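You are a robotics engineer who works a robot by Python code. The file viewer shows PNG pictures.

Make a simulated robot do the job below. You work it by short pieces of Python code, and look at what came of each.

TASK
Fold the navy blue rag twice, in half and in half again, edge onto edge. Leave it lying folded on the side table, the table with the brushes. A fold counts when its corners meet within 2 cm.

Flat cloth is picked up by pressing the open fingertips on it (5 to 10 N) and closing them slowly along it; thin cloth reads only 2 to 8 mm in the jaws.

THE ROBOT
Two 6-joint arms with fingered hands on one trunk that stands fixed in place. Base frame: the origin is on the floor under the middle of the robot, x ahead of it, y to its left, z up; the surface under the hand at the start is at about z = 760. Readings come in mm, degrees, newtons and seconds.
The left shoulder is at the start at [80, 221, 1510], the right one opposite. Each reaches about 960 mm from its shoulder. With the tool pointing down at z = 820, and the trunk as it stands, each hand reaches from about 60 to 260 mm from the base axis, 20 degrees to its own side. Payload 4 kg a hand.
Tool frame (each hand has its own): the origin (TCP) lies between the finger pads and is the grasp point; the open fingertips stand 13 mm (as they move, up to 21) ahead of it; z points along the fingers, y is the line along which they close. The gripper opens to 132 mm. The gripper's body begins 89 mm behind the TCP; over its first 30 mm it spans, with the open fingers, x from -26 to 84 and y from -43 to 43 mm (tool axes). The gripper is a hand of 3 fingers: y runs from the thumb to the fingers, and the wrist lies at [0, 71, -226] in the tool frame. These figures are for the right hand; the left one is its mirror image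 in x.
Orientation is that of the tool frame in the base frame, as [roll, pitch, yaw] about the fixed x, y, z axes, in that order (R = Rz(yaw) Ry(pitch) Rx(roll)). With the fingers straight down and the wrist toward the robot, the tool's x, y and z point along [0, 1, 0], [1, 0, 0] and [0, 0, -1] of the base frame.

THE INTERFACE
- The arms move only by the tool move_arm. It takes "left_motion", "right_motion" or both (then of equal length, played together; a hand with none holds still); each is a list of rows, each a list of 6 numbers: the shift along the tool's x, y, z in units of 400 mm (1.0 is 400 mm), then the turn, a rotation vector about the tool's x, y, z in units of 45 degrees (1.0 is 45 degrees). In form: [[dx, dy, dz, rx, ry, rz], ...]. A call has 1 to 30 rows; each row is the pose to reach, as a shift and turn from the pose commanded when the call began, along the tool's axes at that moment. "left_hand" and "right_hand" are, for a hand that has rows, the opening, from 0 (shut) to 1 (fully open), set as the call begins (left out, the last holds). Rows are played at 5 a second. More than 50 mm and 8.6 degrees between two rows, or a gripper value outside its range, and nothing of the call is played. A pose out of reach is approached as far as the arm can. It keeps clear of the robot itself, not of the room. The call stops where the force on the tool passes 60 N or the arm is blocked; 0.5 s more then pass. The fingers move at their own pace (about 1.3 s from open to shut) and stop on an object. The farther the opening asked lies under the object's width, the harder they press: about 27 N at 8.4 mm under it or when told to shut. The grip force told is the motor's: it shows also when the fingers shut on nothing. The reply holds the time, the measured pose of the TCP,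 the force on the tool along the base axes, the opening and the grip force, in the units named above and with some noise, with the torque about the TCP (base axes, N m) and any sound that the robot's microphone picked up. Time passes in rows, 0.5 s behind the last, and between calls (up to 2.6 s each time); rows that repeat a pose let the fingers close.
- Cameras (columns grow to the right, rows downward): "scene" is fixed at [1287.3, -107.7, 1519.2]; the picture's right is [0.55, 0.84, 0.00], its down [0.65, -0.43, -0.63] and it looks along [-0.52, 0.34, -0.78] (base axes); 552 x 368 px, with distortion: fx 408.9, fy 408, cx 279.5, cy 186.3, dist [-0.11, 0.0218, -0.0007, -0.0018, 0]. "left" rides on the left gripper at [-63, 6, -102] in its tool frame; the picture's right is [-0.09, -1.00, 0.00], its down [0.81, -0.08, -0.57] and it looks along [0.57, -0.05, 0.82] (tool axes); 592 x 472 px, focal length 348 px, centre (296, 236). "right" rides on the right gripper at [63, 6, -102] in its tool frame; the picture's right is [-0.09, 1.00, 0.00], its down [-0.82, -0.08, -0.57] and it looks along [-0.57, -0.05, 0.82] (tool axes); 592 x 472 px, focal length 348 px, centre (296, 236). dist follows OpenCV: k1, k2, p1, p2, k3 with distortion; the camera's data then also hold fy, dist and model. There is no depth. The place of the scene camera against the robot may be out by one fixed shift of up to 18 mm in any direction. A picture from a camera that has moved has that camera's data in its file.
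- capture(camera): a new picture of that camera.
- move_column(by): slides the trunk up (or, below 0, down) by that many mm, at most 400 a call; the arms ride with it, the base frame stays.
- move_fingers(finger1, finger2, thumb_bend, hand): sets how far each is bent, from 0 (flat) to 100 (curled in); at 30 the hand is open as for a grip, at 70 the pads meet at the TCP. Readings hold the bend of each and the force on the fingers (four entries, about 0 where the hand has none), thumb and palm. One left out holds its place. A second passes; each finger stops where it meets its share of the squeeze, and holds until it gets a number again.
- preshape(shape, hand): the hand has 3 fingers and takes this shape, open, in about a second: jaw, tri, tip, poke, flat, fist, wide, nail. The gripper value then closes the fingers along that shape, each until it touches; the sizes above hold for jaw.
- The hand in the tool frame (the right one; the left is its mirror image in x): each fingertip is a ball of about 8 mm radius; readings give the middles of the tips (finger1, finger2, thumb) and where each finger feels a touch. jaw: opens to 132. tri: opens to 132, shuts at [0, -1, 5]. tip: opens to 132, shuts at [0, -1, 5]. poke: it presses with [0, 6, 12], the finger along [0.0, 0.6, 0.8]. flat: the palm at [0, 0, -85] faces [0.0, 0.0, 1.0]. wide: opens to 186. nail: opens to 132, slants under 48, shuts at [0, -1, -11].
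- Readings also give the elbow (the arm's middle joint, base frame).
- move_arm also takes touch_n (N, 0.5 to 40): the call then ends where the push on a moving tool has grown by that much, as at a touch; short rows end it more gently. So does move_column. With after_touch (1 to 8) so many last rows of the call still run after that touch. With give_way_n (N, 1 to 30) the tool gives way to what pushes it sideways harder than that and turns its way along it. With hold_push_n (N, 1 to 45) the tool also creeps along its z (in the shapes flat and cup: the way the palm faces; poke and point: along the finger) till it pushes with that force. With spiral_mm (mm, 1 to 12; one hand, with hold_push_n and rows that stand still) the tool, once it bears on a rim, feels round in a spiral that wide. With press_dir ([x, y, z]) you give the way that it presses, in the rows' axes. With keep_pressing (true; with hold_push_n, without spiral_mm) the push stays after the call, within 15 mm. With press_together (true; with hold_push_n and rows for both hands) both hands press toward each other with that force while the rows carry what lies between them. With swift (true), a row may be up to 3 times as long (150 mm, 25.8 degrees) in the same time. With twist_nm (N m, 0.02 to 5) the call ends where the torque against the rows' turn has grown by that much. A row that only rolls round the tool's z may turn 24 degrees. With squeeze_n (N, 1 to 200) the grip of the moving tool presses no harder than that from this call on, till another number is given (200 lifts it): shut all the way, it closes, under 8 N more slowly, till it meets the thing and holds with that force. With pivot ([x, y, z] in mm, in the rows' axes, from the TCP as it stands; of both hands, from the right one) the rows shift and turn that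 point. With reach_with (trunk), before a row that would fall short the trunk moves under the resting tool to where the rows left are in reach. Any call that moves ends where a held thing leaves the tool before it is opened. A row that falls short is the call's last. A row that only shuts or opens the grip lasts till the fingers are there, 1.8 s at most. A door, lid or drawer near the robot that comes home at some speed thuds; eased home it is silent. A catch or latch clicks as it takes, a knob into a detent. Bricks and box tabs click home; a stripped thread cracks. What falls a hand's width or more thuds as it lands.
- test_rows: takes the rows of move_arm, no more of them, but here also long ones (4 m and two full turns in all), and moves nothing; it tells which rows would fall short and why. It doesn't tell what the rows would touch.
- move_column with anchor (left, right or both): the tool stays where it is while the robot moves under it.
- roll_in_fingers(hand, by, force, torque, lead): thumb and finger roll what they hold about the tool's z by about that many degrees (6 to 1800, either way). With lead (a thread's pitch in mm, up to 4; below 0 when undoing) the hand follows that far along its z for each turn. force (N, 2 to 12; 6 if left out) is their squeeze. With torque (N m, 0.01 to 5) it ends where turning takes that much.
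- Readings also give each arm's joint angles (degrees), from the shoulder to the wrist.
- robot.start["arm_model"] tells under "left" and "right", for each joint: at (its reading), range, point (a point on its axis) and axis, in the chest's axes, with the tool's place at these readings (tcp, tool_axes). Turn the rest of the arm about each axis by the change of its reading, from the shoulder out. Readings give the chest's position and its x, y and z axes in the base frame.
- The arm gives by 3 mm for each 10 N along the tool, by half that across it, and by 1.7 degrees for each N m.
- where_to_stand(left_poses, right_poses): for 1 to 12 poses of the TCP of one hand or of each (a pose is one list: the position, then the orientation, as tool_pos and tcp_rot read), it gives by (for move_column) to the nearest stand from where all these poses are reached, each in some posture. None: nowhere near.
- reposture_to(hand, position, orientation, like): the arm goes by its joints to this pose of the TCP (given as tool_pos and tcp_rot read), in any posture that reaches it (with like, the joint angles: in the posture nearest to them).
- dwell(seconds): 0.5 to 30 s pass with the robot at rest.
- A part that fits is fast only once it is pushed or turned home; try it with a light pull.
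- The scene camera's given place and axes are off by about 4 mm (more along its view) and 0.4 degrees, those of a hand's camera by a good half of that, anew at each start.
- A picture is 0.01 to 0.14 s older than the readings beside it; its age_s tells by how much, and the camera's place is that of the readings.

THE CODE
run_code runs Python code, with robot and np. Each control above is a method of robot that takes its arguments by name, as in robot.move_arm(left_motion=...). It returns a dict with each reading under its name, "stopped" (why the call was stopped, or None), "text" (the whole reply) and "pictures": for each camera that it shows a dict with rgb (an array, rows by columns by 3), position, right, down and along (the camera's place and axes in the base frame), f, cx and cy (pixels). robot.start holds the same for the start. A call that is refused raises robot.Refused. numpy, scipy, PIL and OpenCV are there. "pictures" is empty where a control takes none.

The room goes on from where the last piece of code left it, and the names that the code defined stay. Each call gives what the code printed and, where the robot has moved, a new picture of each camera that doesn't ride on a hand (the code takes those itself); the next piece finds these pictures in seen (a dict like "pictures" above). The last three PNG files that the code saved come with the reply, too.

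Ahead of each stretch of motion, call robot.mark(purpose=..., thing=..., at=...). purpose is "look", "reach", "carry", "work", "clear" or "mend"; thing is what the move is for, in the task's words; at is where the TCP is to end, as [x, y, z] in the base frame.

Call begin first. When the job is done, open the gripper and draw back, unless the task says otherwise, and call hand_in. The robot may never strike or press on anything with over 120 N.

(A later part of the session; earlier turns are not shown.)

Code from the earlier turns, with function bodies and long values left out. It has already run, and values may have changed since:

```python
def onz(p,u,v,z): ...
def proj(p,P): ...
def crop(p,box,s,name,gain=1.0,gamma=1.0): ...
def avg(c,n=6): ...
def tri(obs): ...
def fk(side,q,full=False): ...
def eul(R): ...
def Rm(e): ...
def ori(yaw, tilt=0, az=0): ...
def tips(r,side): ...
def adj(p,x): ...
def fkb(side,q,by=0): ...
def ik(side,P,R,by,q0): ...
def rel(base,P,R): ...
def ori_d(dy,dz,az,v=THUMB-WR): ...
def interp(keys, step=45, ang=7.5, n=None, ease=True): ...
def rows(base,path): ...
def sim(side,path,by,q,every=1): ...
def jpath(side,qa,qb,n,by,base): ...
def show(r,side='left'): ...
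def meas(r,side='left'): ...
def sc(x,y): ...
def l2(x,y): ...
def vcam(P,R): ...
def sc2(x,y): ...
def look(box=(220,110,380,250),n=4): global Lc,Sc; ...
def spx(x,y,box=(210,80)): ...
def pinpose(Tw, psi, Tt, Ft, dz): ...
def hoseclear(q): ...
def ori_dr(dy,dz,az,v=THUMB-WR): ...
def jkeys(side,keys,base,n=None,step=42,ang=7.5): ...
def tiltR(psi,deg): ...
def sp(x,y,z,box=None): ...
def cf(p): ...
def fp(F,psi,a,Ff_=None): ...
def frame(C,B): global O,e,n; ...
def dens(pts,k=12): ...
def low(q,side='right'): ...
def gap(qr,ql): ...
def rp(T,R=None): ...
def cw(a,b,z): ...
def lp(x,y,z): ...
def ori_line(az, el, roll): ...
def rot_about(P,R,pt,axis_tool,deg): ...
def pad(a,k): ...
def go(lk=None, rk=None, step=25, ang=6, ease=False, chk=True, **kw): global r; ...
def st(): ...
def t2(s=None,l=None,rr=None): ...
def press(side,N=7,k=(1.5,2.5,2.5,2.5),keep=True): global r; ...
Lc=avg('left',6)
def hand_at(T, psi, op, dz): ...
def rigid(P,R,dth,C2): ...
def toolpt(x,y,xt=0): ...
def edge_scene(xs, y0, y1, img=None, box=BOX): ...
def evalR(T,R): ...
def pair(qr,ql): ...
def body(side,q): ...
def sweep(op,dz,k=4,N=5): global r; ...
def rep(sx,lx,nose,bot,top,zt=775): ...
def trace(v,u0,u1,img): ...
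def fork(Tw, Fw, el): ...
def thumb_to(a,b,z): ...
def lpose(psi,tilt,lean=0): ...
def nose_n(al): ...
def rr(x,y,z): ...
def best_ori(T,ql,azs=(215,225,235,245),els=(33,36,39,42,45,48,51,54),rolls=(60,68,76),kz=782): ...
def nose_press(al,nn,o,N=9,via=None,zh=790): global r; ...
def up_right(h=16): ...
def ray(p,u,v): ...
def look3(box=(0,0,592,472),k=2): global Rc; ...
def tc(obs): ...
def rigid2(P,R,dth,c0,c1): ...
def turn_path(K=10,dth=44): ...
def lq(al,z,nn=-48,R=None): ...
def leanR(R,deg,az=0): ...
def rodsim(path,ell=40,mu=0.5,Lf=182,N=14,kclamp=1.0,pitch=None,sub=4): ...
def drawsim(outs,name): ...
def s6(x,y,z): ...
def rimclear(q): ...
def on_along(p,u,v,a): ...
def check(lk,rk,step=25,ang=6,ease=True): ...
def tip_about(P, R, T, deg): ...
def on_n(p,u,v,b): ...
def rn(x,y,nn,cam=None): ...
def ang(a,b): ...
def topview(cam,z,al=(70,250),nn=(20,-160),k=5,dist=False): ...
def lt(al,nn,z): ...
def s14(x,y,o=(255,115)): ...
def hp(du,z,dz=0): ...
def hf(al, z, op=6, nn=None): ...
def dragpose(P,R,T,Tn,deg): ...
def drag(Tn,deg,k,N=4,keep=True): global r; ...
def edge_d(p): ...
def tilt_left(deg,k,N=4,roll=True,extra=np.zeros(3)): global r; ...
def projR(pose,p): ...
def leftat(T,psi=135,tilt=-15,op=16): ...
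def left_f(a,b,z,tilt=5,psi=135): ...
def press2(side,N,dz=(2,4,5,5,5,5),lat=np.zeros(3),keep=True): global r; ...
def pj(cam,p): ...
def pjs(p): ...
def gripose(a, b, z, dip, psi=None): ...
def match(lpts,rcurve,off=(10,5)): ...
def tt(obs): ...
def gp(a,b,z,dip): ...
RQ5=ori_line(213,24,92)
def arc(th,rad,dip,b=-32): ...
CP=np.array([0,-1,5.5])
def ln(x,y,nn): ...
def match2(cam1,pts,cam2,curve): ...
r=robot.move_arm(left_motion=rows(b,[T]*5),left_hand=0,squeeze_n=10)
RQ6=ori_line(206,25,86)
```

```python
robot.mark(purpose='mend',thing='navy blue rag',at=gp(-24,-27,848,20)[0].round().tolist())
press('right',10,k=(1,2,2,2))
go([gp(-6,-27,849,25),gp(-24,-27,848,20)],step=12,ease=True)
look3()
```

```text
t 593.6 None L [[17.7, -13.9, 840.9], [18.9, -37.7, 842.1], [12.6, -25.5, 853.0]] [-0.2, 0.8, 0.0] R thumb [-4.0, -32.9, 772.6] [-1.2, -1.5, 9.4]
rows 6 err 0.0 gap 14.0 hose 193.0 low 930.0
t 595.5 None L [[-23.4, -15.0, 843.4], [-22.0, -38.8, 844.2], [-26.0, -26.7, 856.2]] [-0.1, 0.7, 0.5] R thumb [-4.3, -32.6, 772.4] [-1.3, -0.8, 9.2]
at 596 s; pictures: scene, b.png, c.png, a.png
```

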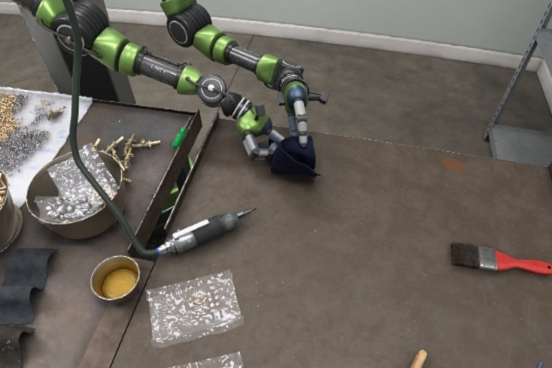

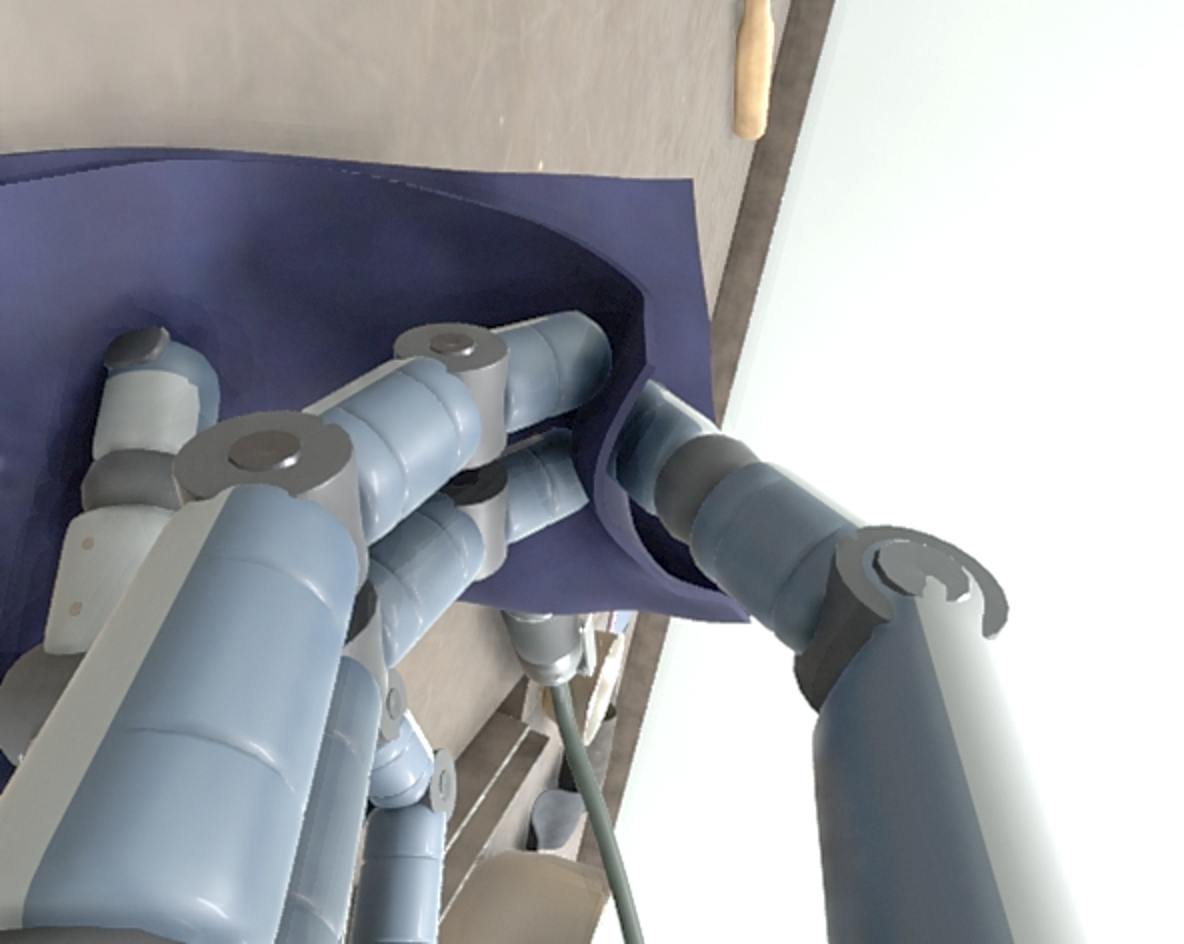

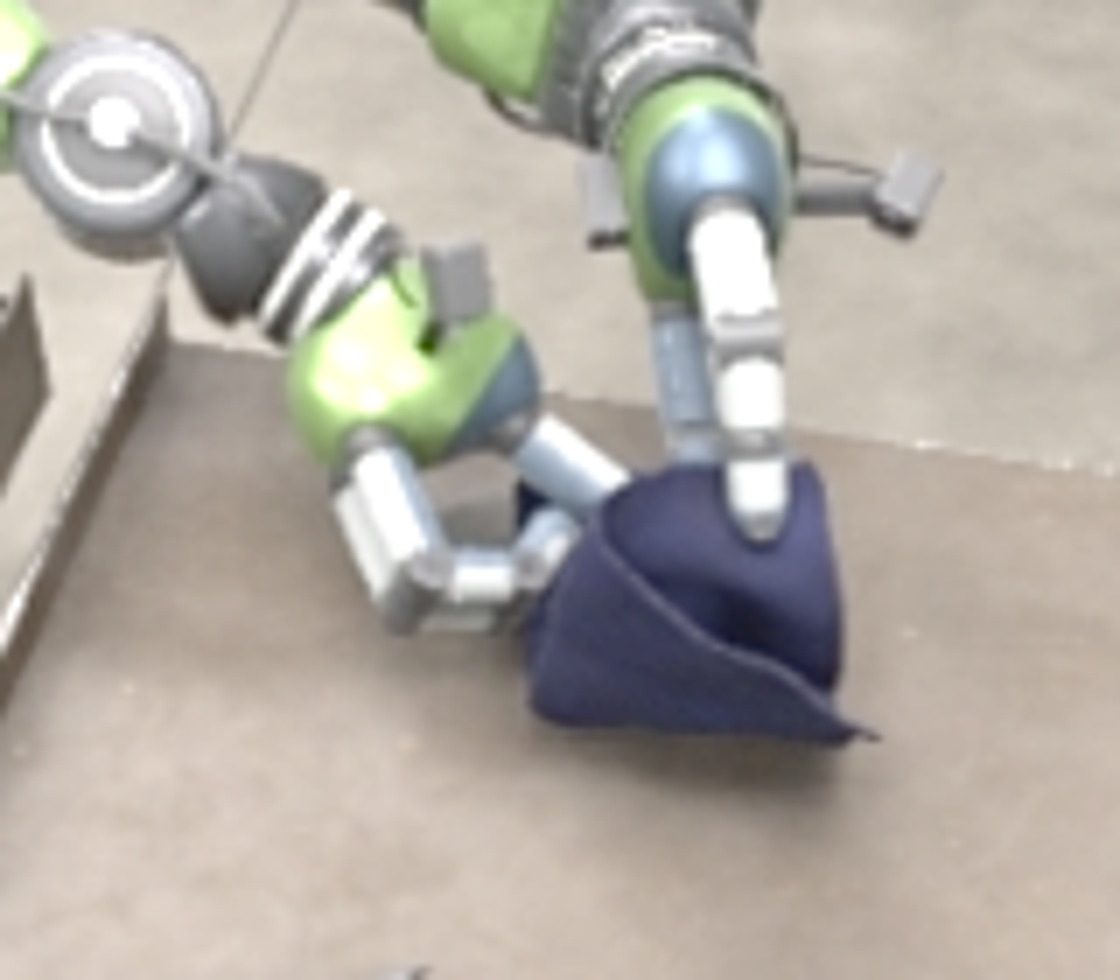

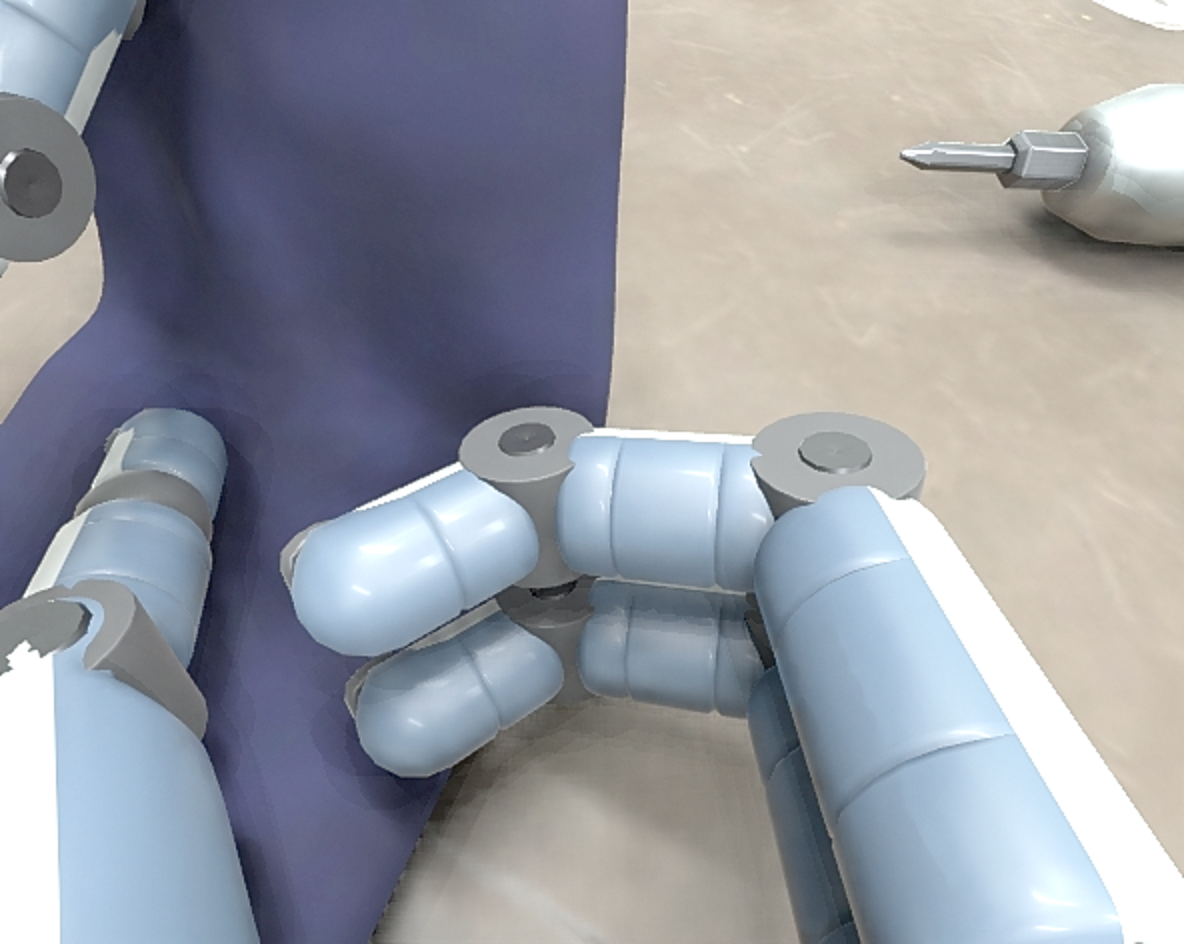

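```python
th=np.radians(108)
b=meas(r,'left'); G0=cf(b[0]+b[1]@CP); print(G0)
path=[gp(G0[0]+s*np.cos(th),G0[1],G0[2]+s*np.sin(th),20) for s in (4,8,10,12,14,16,18,20,22,24,26)]
robot.mark(purpose='mend',thing='navy blue rag',at=path[-1][0].round().tolist())
r=robot.move_arm(left_motion=rows(b,path),touch_n=2); st()
b=meas(r,'left'); print(cf(b[0]+b[1]@CP), r['left_grip_width'])
look3()
```

```text
[-24.  -26.9 849.4]
t 597.8 stopped in row 9 (left hand): the force on the tool changed by as much as was asked; the commanded pose now lies on the row's line, as far along as the tool got L [[-28.2, -15.1, 858.7], [-26.8, -38.9, 859.5], [-30.8, -26.8, 871.5]] [-0.8, 0.0, -2.8] R thumb [-4.7, -32.4, 772.8] [-0.7, -0.6, 8.3]
[-28.9 -27.  864.7] 0.0
at 598 s; pictures: scene, b.png, c.png, a.png
```

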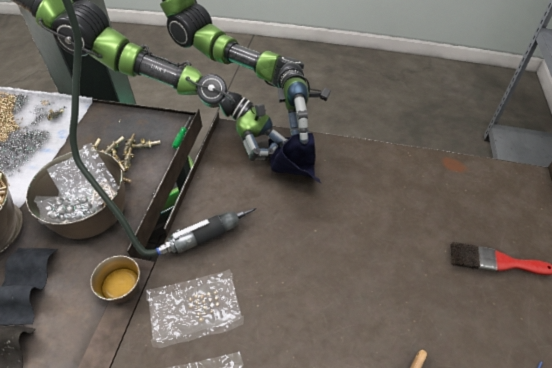

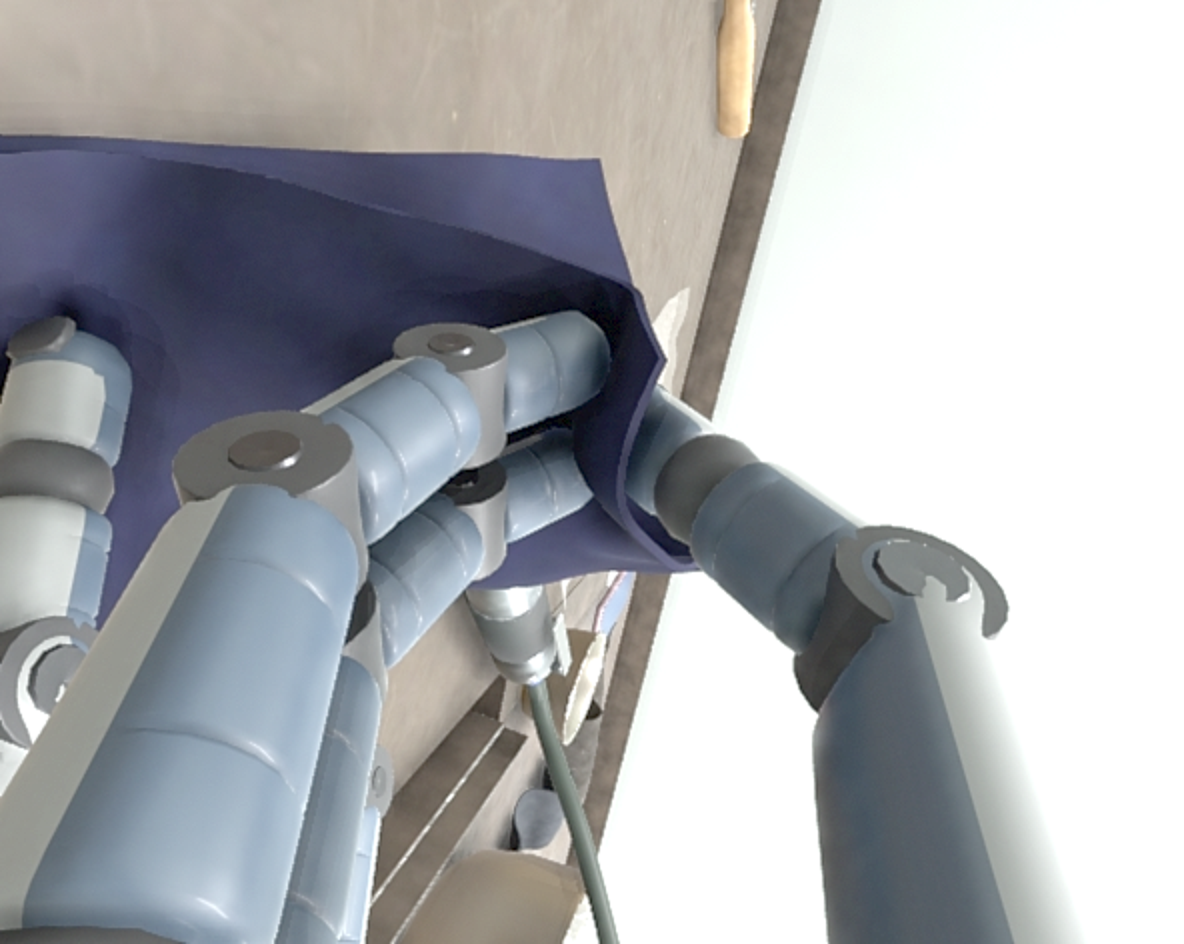

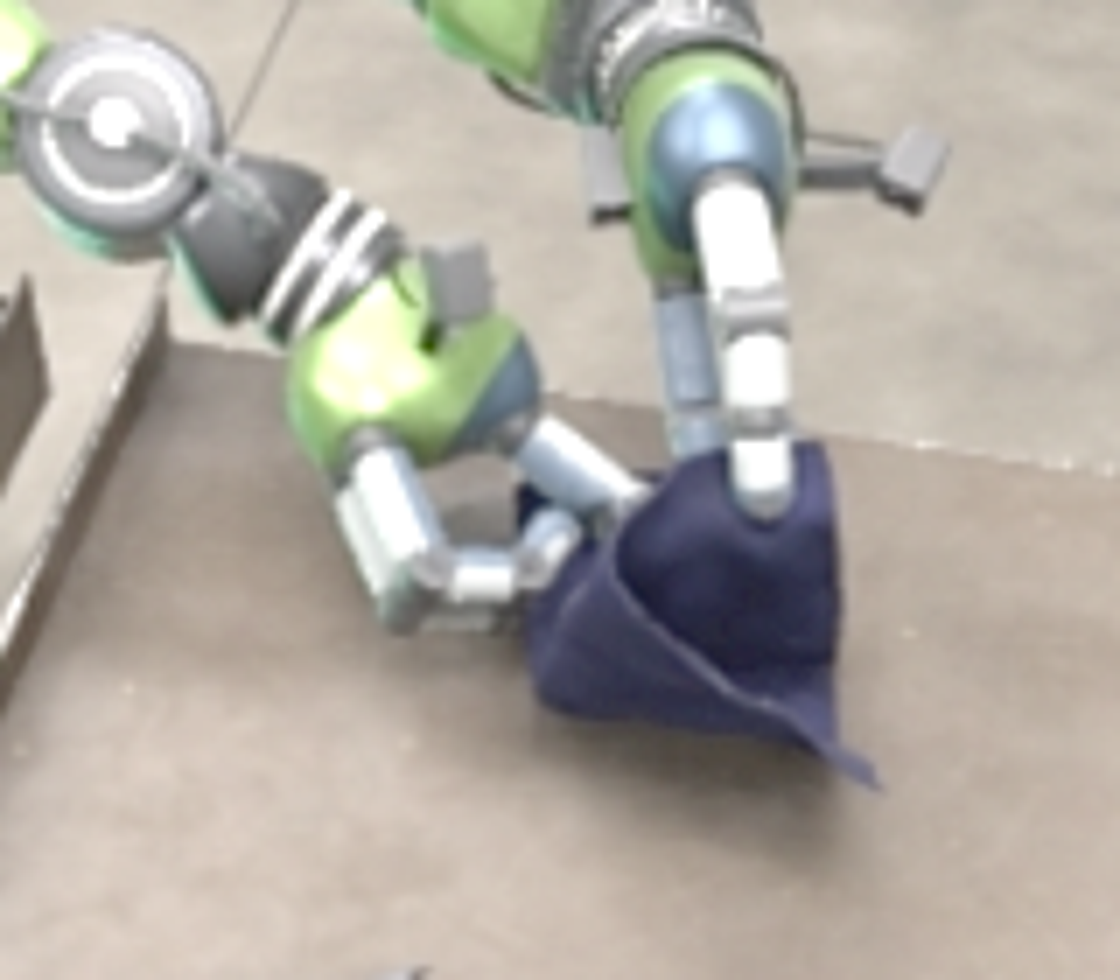

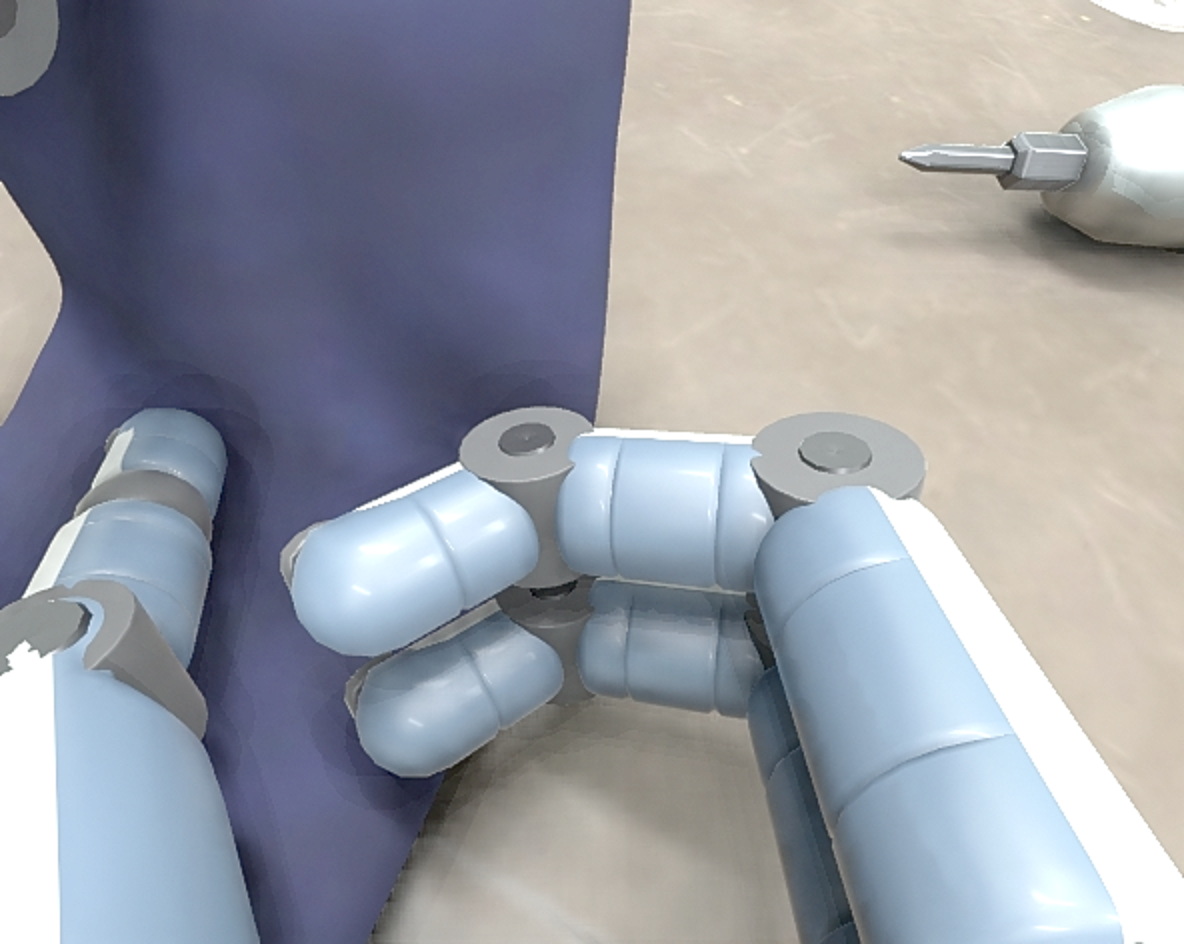

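```python
crop(Lc,(150,60,400,310),4,'b.png',1.7,0.55)
print(cf(Lc['position']))
for p in [(661,360),(648,322),(636,290),(560,262),(490,237),(350,205),(250,175),(150,157)]:
    print(p,[ln(*p,nn).tolist() for nn in (0,-3,-6,-9)])
print('C',t2(s=(880,790),l=(599,159)))
print('Dcorner',t2(s=(822,443),l=(661,360)))
```

```text
[ 73.9  36.8 895.4]
(661, 360) [[-3.5, -0.0, 879.6], [-9.8, -3.0, 878.4], [-16.1, -6.0, 877.1], [-22.4, -9.0, 875.8]]
(648, 322) [[-14.0, 0.0, 874.9], [-21.2, -3.0, 873.2], [-28.4, -6.0, 871.5], [-35.5, -9.0, 869.8]]
(636, 290) [[-24.8, 0.0, 869.8], [-32.9, -3.0, 867.7], [-40.9, -6.0, 865.6], [-49.0, -9.0, 863.5]]
(560, 262) [[-29.8, -0.0, 855.4], [-38.2, -3.0, 852.2], [-46.6, -6.0, 848.9], [-55.1, -9.0, 845.6]]
(490, 237) [[-34.5, 0.0, 840.5], [-43.4, -3.0, 836.0], [-52.2, -6.0, 831.6], [-61.0, -9.0, 827.1]]
(350, 205) [[-35.8, 0.0, 811.5], [-44.8, -3.0, 804.7], [-53.7, -6.0, 797.9], [-62.7, -9.0, 791.1]]
(250, 175) [[-41.1, 0.0, 784.7], [-50.4, -3.0, 775.7], [-59.8, -6.0, 766.7], [-69.1, -9.0, 757.7]]
(150, 157) [[-39.4, -0.0, 761.5], [-48.6, -3.0, 750.6], [-57.9, -6.0, 739.7], [-67.1, -9.0, 728.8]]
C ([-125.9, -2.9, 828.0], 0.1)
Dcorner ([-18.3, -5.8, 876.5], 1.2)
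at 598 s; pictures: b.png
```

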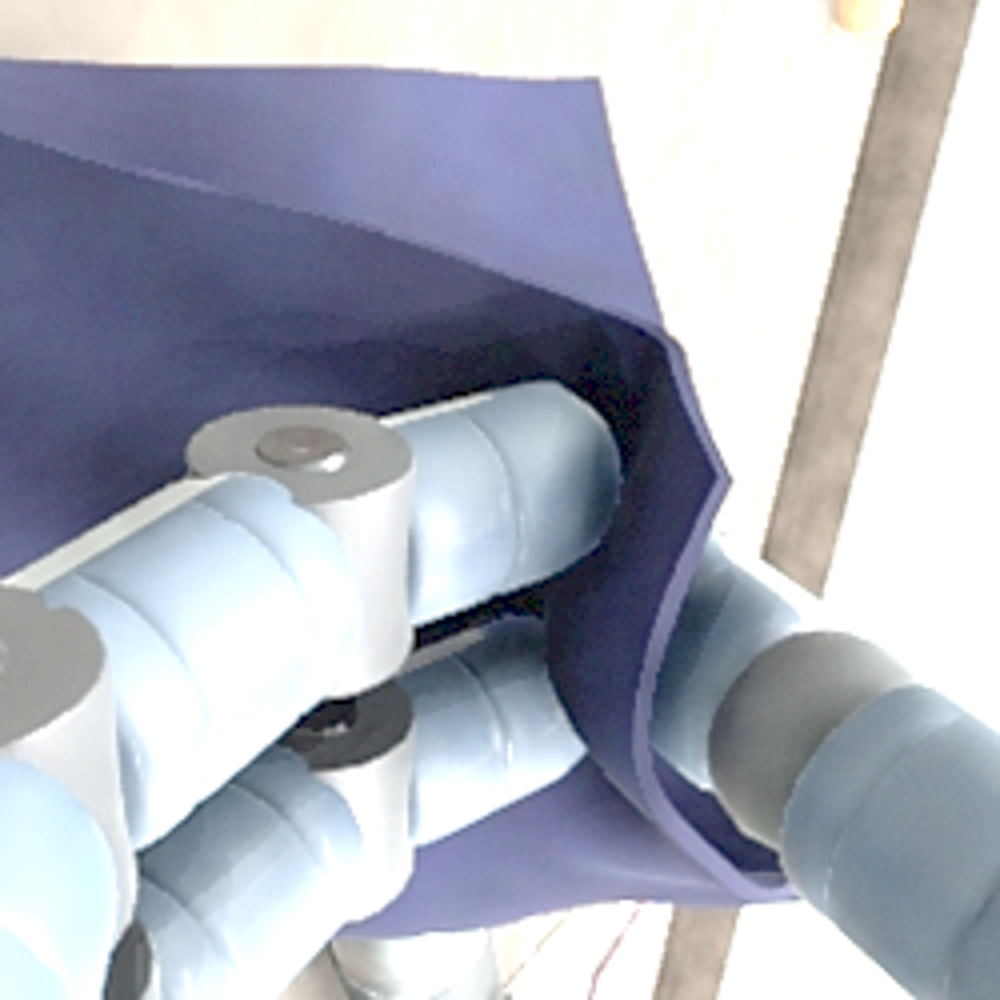

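```python
robot.mark(purpose='mend',thing='navy blue rag',at=gp(-8,-27,853,36)[0].round().tolist())
go([gp(-23,-27,857,25),gp(-8,-27,853,36)],step=12,ease=True)
RK=[rp(cw(-2,-35,793),RQ6),rp(cw(18,-65,799),RQ5),rp(cw(40,-100,803),RQ5),rp(cw(66,-140,812),ori_line(222,26,92)),rp(cw(85,-145,818),ori_line(240,30,93))]
_=check(None,RK,step=25)
look3()
```

```text
rows 5 err 0.0 gap 25.0 hose 193.0 low 930.0
t 599.2 None L [[-6.3, -14.3, 847.1], [-5.1, -38.1, 848.3], [-12.1, -26.0, 858.8]] [-0.6, 0.4, -0.3] R thumb [-4.1, -31.2, 772.0] [0.8, -0.1, 8.8]
[-3.0, -26.0, 855.0] [-4.0, -32.0, 781.0] 0.0 0.0 (25, 'thumb2') low 926 rim 59 hose 193 kn 789
[-3.0, -26.0, 855.0] [-1.0, -36.0, 794.0] 0.0 0.0 (17, 'thumb2') low 916 rim 70 hose 195 kn 802
[-3.0, -26.0, 855.0] [8.0, -49.0, 798.0] 0.0 0.0 (19, 'thumb') low 897 rim 69 hose 195 kn 808
[-3.0, -26.0, 855.0] [18.0, -66.0, 799.0] 0.0 0.0 (30, 'thumb') low 881 rim 60 hose 193 kn 812
[-3.0, -26.0, 855.0] [30.0, -84.0, 801.0] 0.0 0.0 (44, 'thumb') low 870 rim 56 hose 198 kn 814
[-3.0, -26.0, 855.0] [43.0, -105.0, 804.0] 0.0 0.0 (57, 'thumb') low 854 rim 47 hose 199 kn 816
[-3.0, -26.0, 855.0] [60.0, -132.0, 809.0] 0.0 0.0 (80, 'thumb') low 839 rim 41 hose 182 kn 823
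[-3.0, -26.0, 855.0] [68.0, -142.0, 813.0] 0.0 0.0 (88, 'thumb') low 835 rim 45 hose 162 kn 828
[-3.0, -26.0, 855.0] [74.0, -146.0, 816.0] 0.0 0.0 (92, 'thumb') low 836 rim 49 hose 143 kn 832
[-3.0, -26.0, 855.0] [79.0, -148.0, 817.0] 0.0 0.0 (95, 'thumb') low 838 rim 53 hose 126 kn 836
[-3.0, -26.0, 855.0] [83.0, -146.0, 818.0] 0.0 0.0 (94, 'thumb') low 841 rim 56 hose 116 kn 837
[-3.0, -26.0, 855.0] [85.0, -145.0, 818.0] 0.0 0.0 (94, 'thumb') low 843 rim 57 hose 112 kn 837
at 599 s; pictures: scene, b.png, c.png, a.png
```

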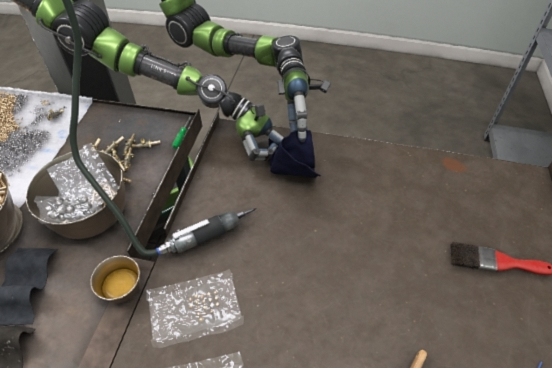

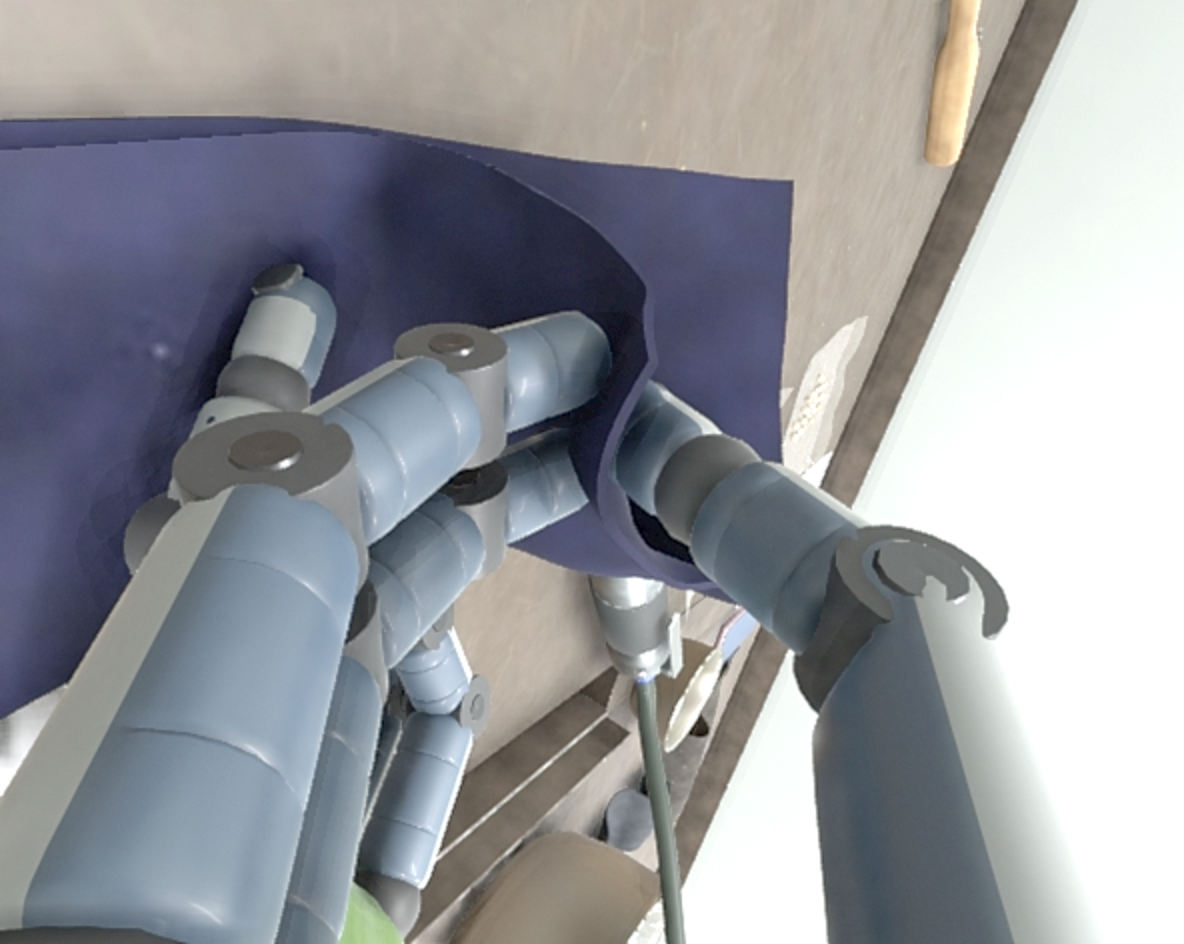

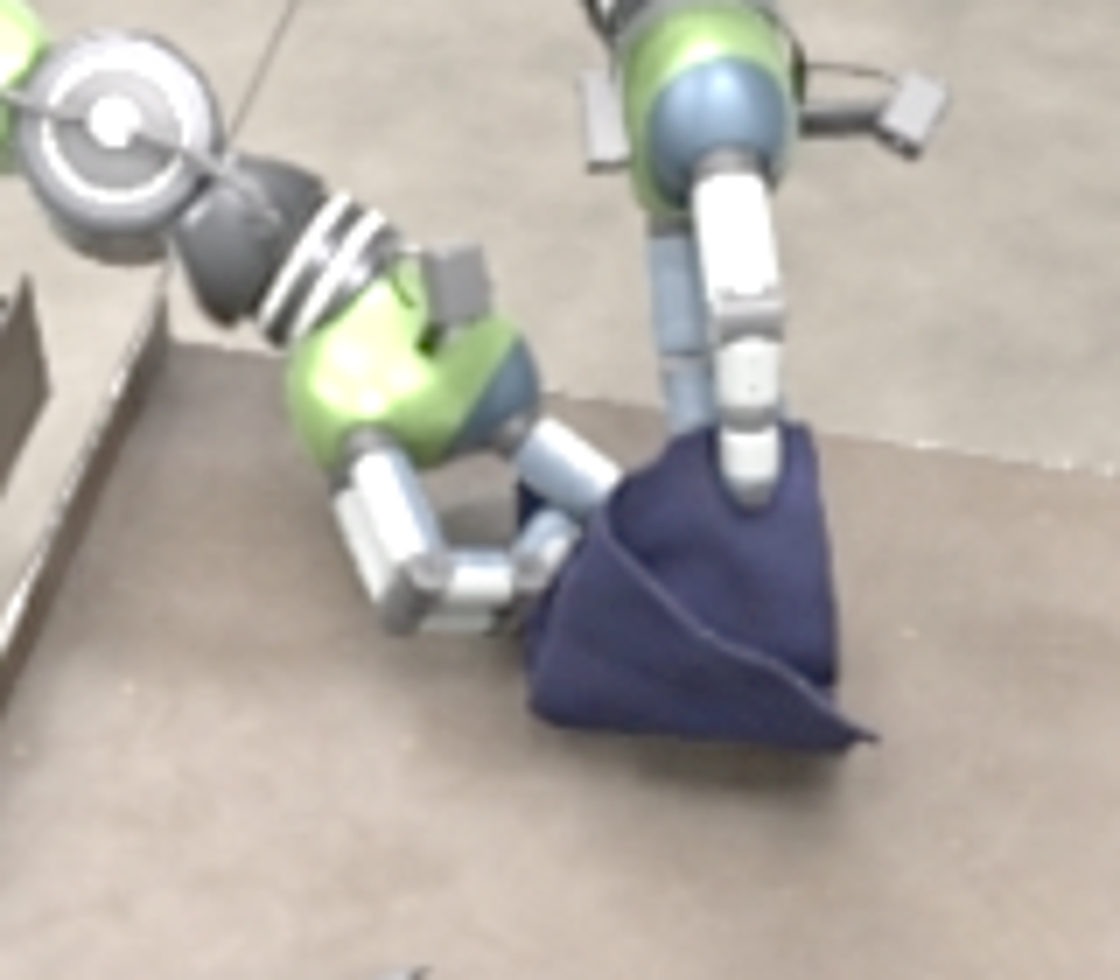

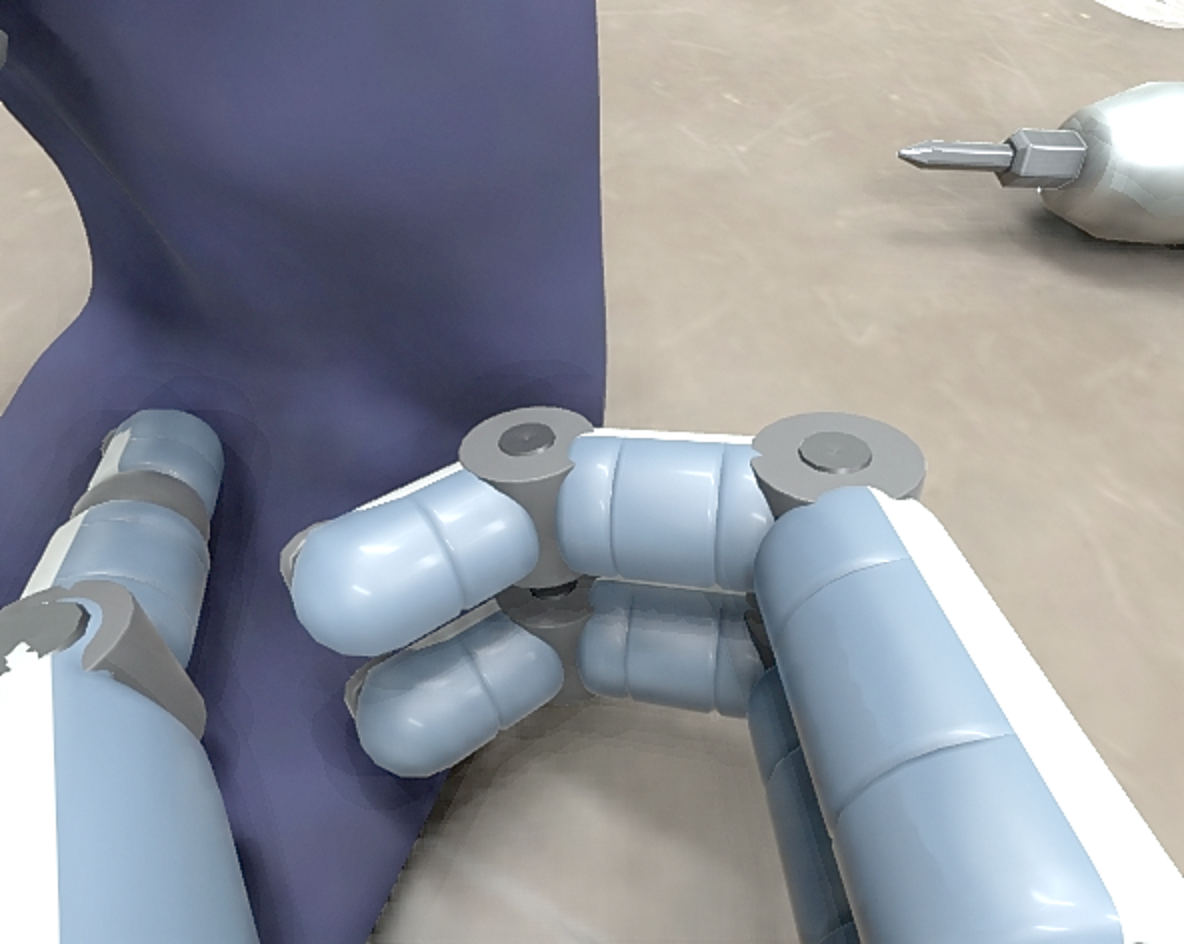

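```python
robot.mark(purpose='clear',thing='navy blue rag',at=RK[-1][0].round().tolist())
RK=[rp(cw(-2,-35,795),RQ6),rp(cw(18,-65,803),RQ5),rp(cw(40,-100,808),RQ5),rp(cw(64,-140,818),ori_line(222,26,92)),rp(cw(80,-148,824),ori_line(238,30,93))]
go(None,RK,step=28,ease=True)
look3()
```

```text
rows 11 err 0.0 gap 13.0 hose 111.0 low 836.0
t 601.8 None L [[-6.8, -14.6, 846.5], [-5.6, -38.4, 847.7], [-12.6, -26.3, 858.2]] [-0.2, 0.0, 0.3] R thumb [81.0, -149.1, 819.9] [-0.4, 0.6, -0.6]
at 602 s; pictures: scene, b.png, c.png, a.png
```

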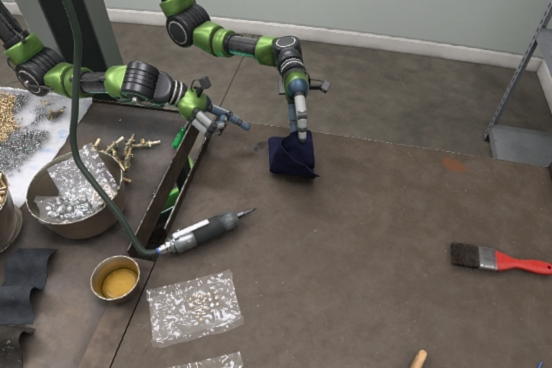

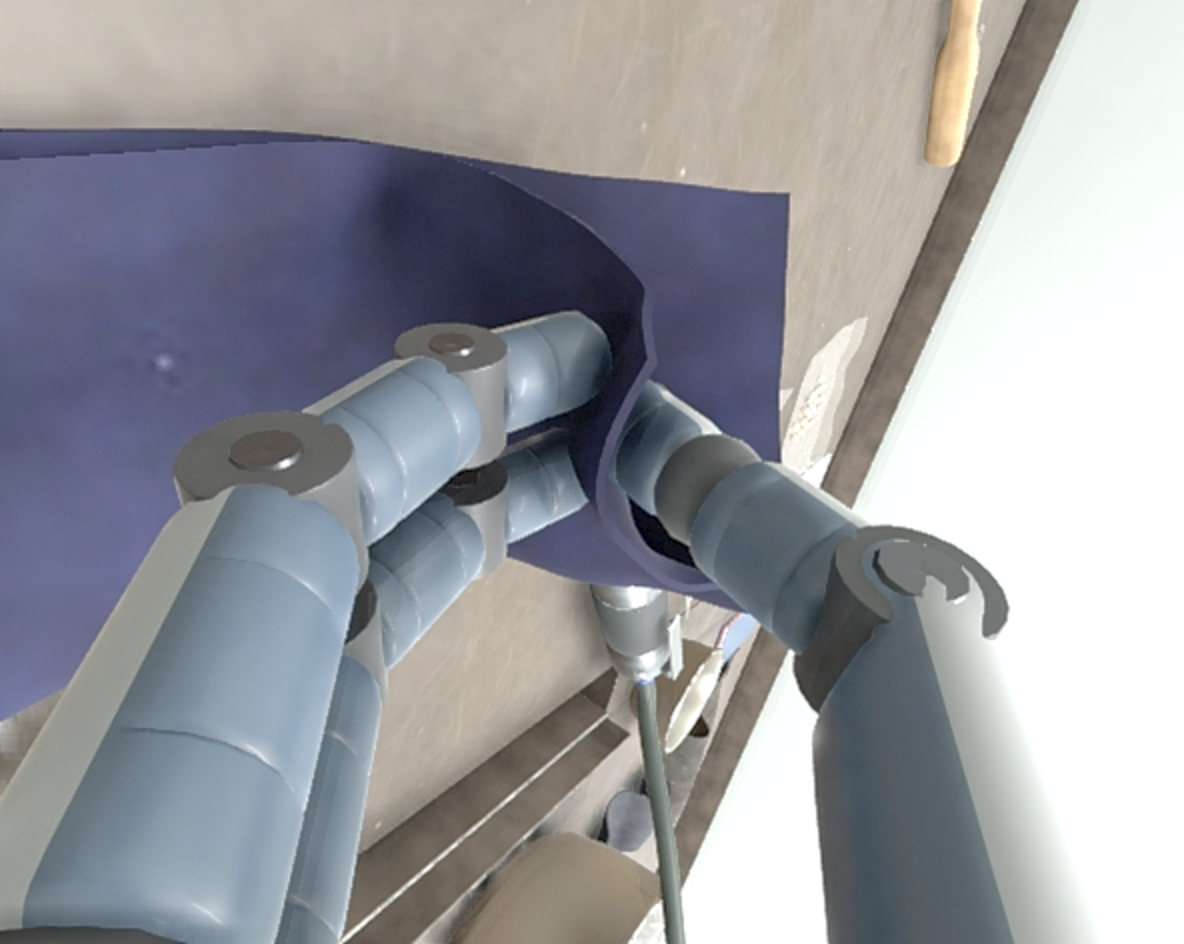

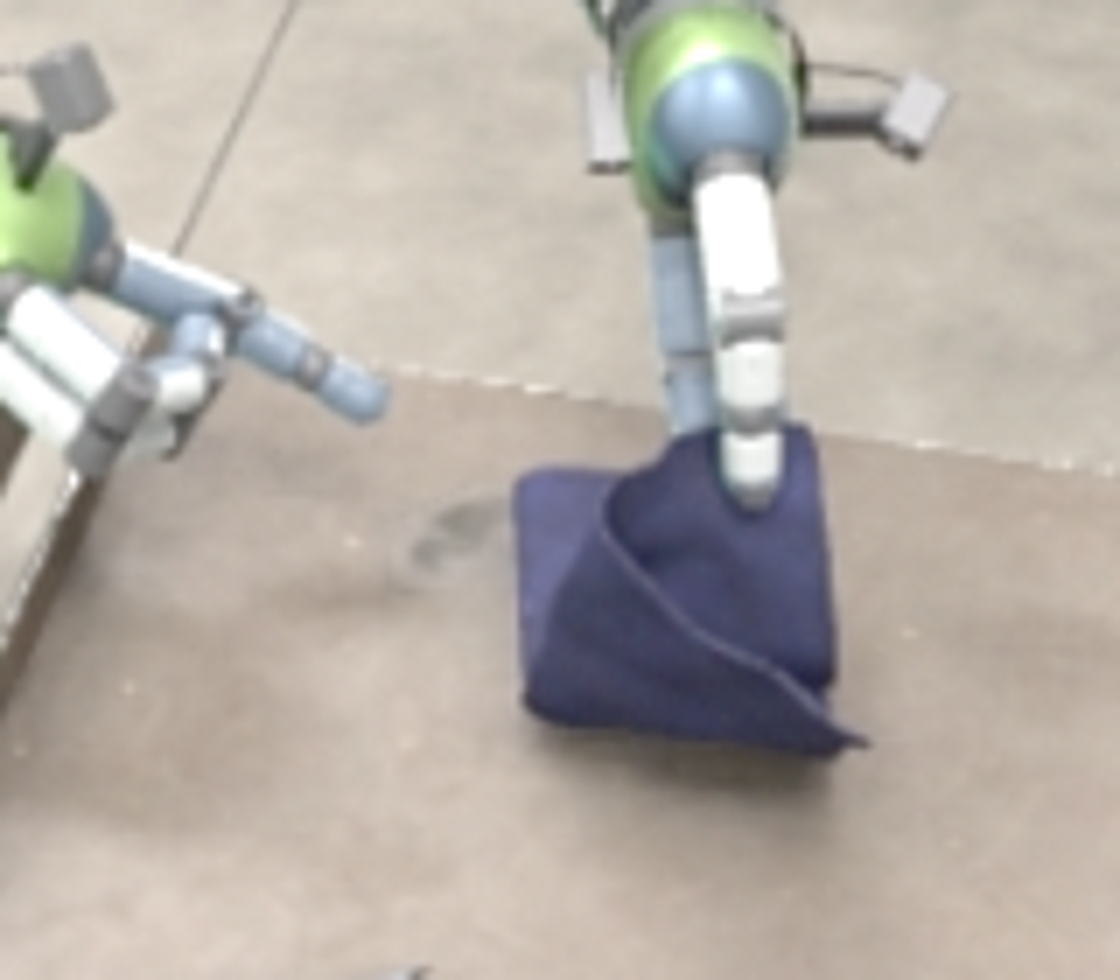

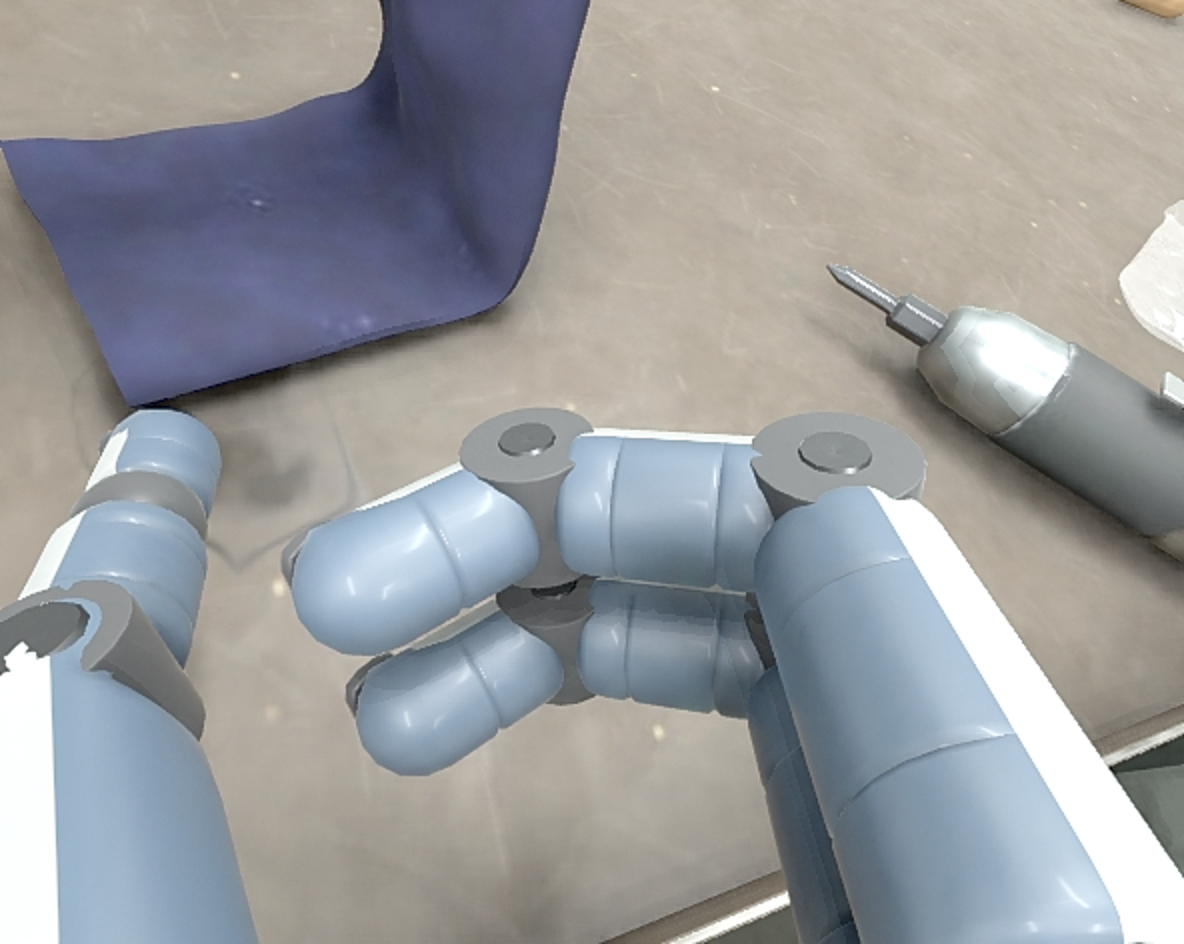

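```python
print('A',rr(2+9,142+3,768),'NL',rr(132+9,405+3,762),'hem nose',rr(505+9,298+3,765))
robot.mark(purpose='work',thing='navy blue rag',at=gp(48,-24,822,42)[0].round().tolist())
go([gp(22,-26,843,40),gp(48,-24,822,42)],step=14,ease=True)
look3()
```

```text
A [ 80.8  13.3 768. ] NL [ 83.1 -90.6 762. ] hem nose [ -32.5 -101.1  765. ]
rows 7 err 0.0 gap 93.0 hose 115.0 low 841.0
t 603.7 None L [[50.7, -12.1, 817.0], [51.6, -35.9, 818.2], [43.5, -23.8, 827.9]] [0.3, -0.1, 0.2] R thumb [80.6, -149.1, 819.9] [0.1, 0.1, -0.1]
at 604 s; pictures: scene, b.png, c.png, a.png
```

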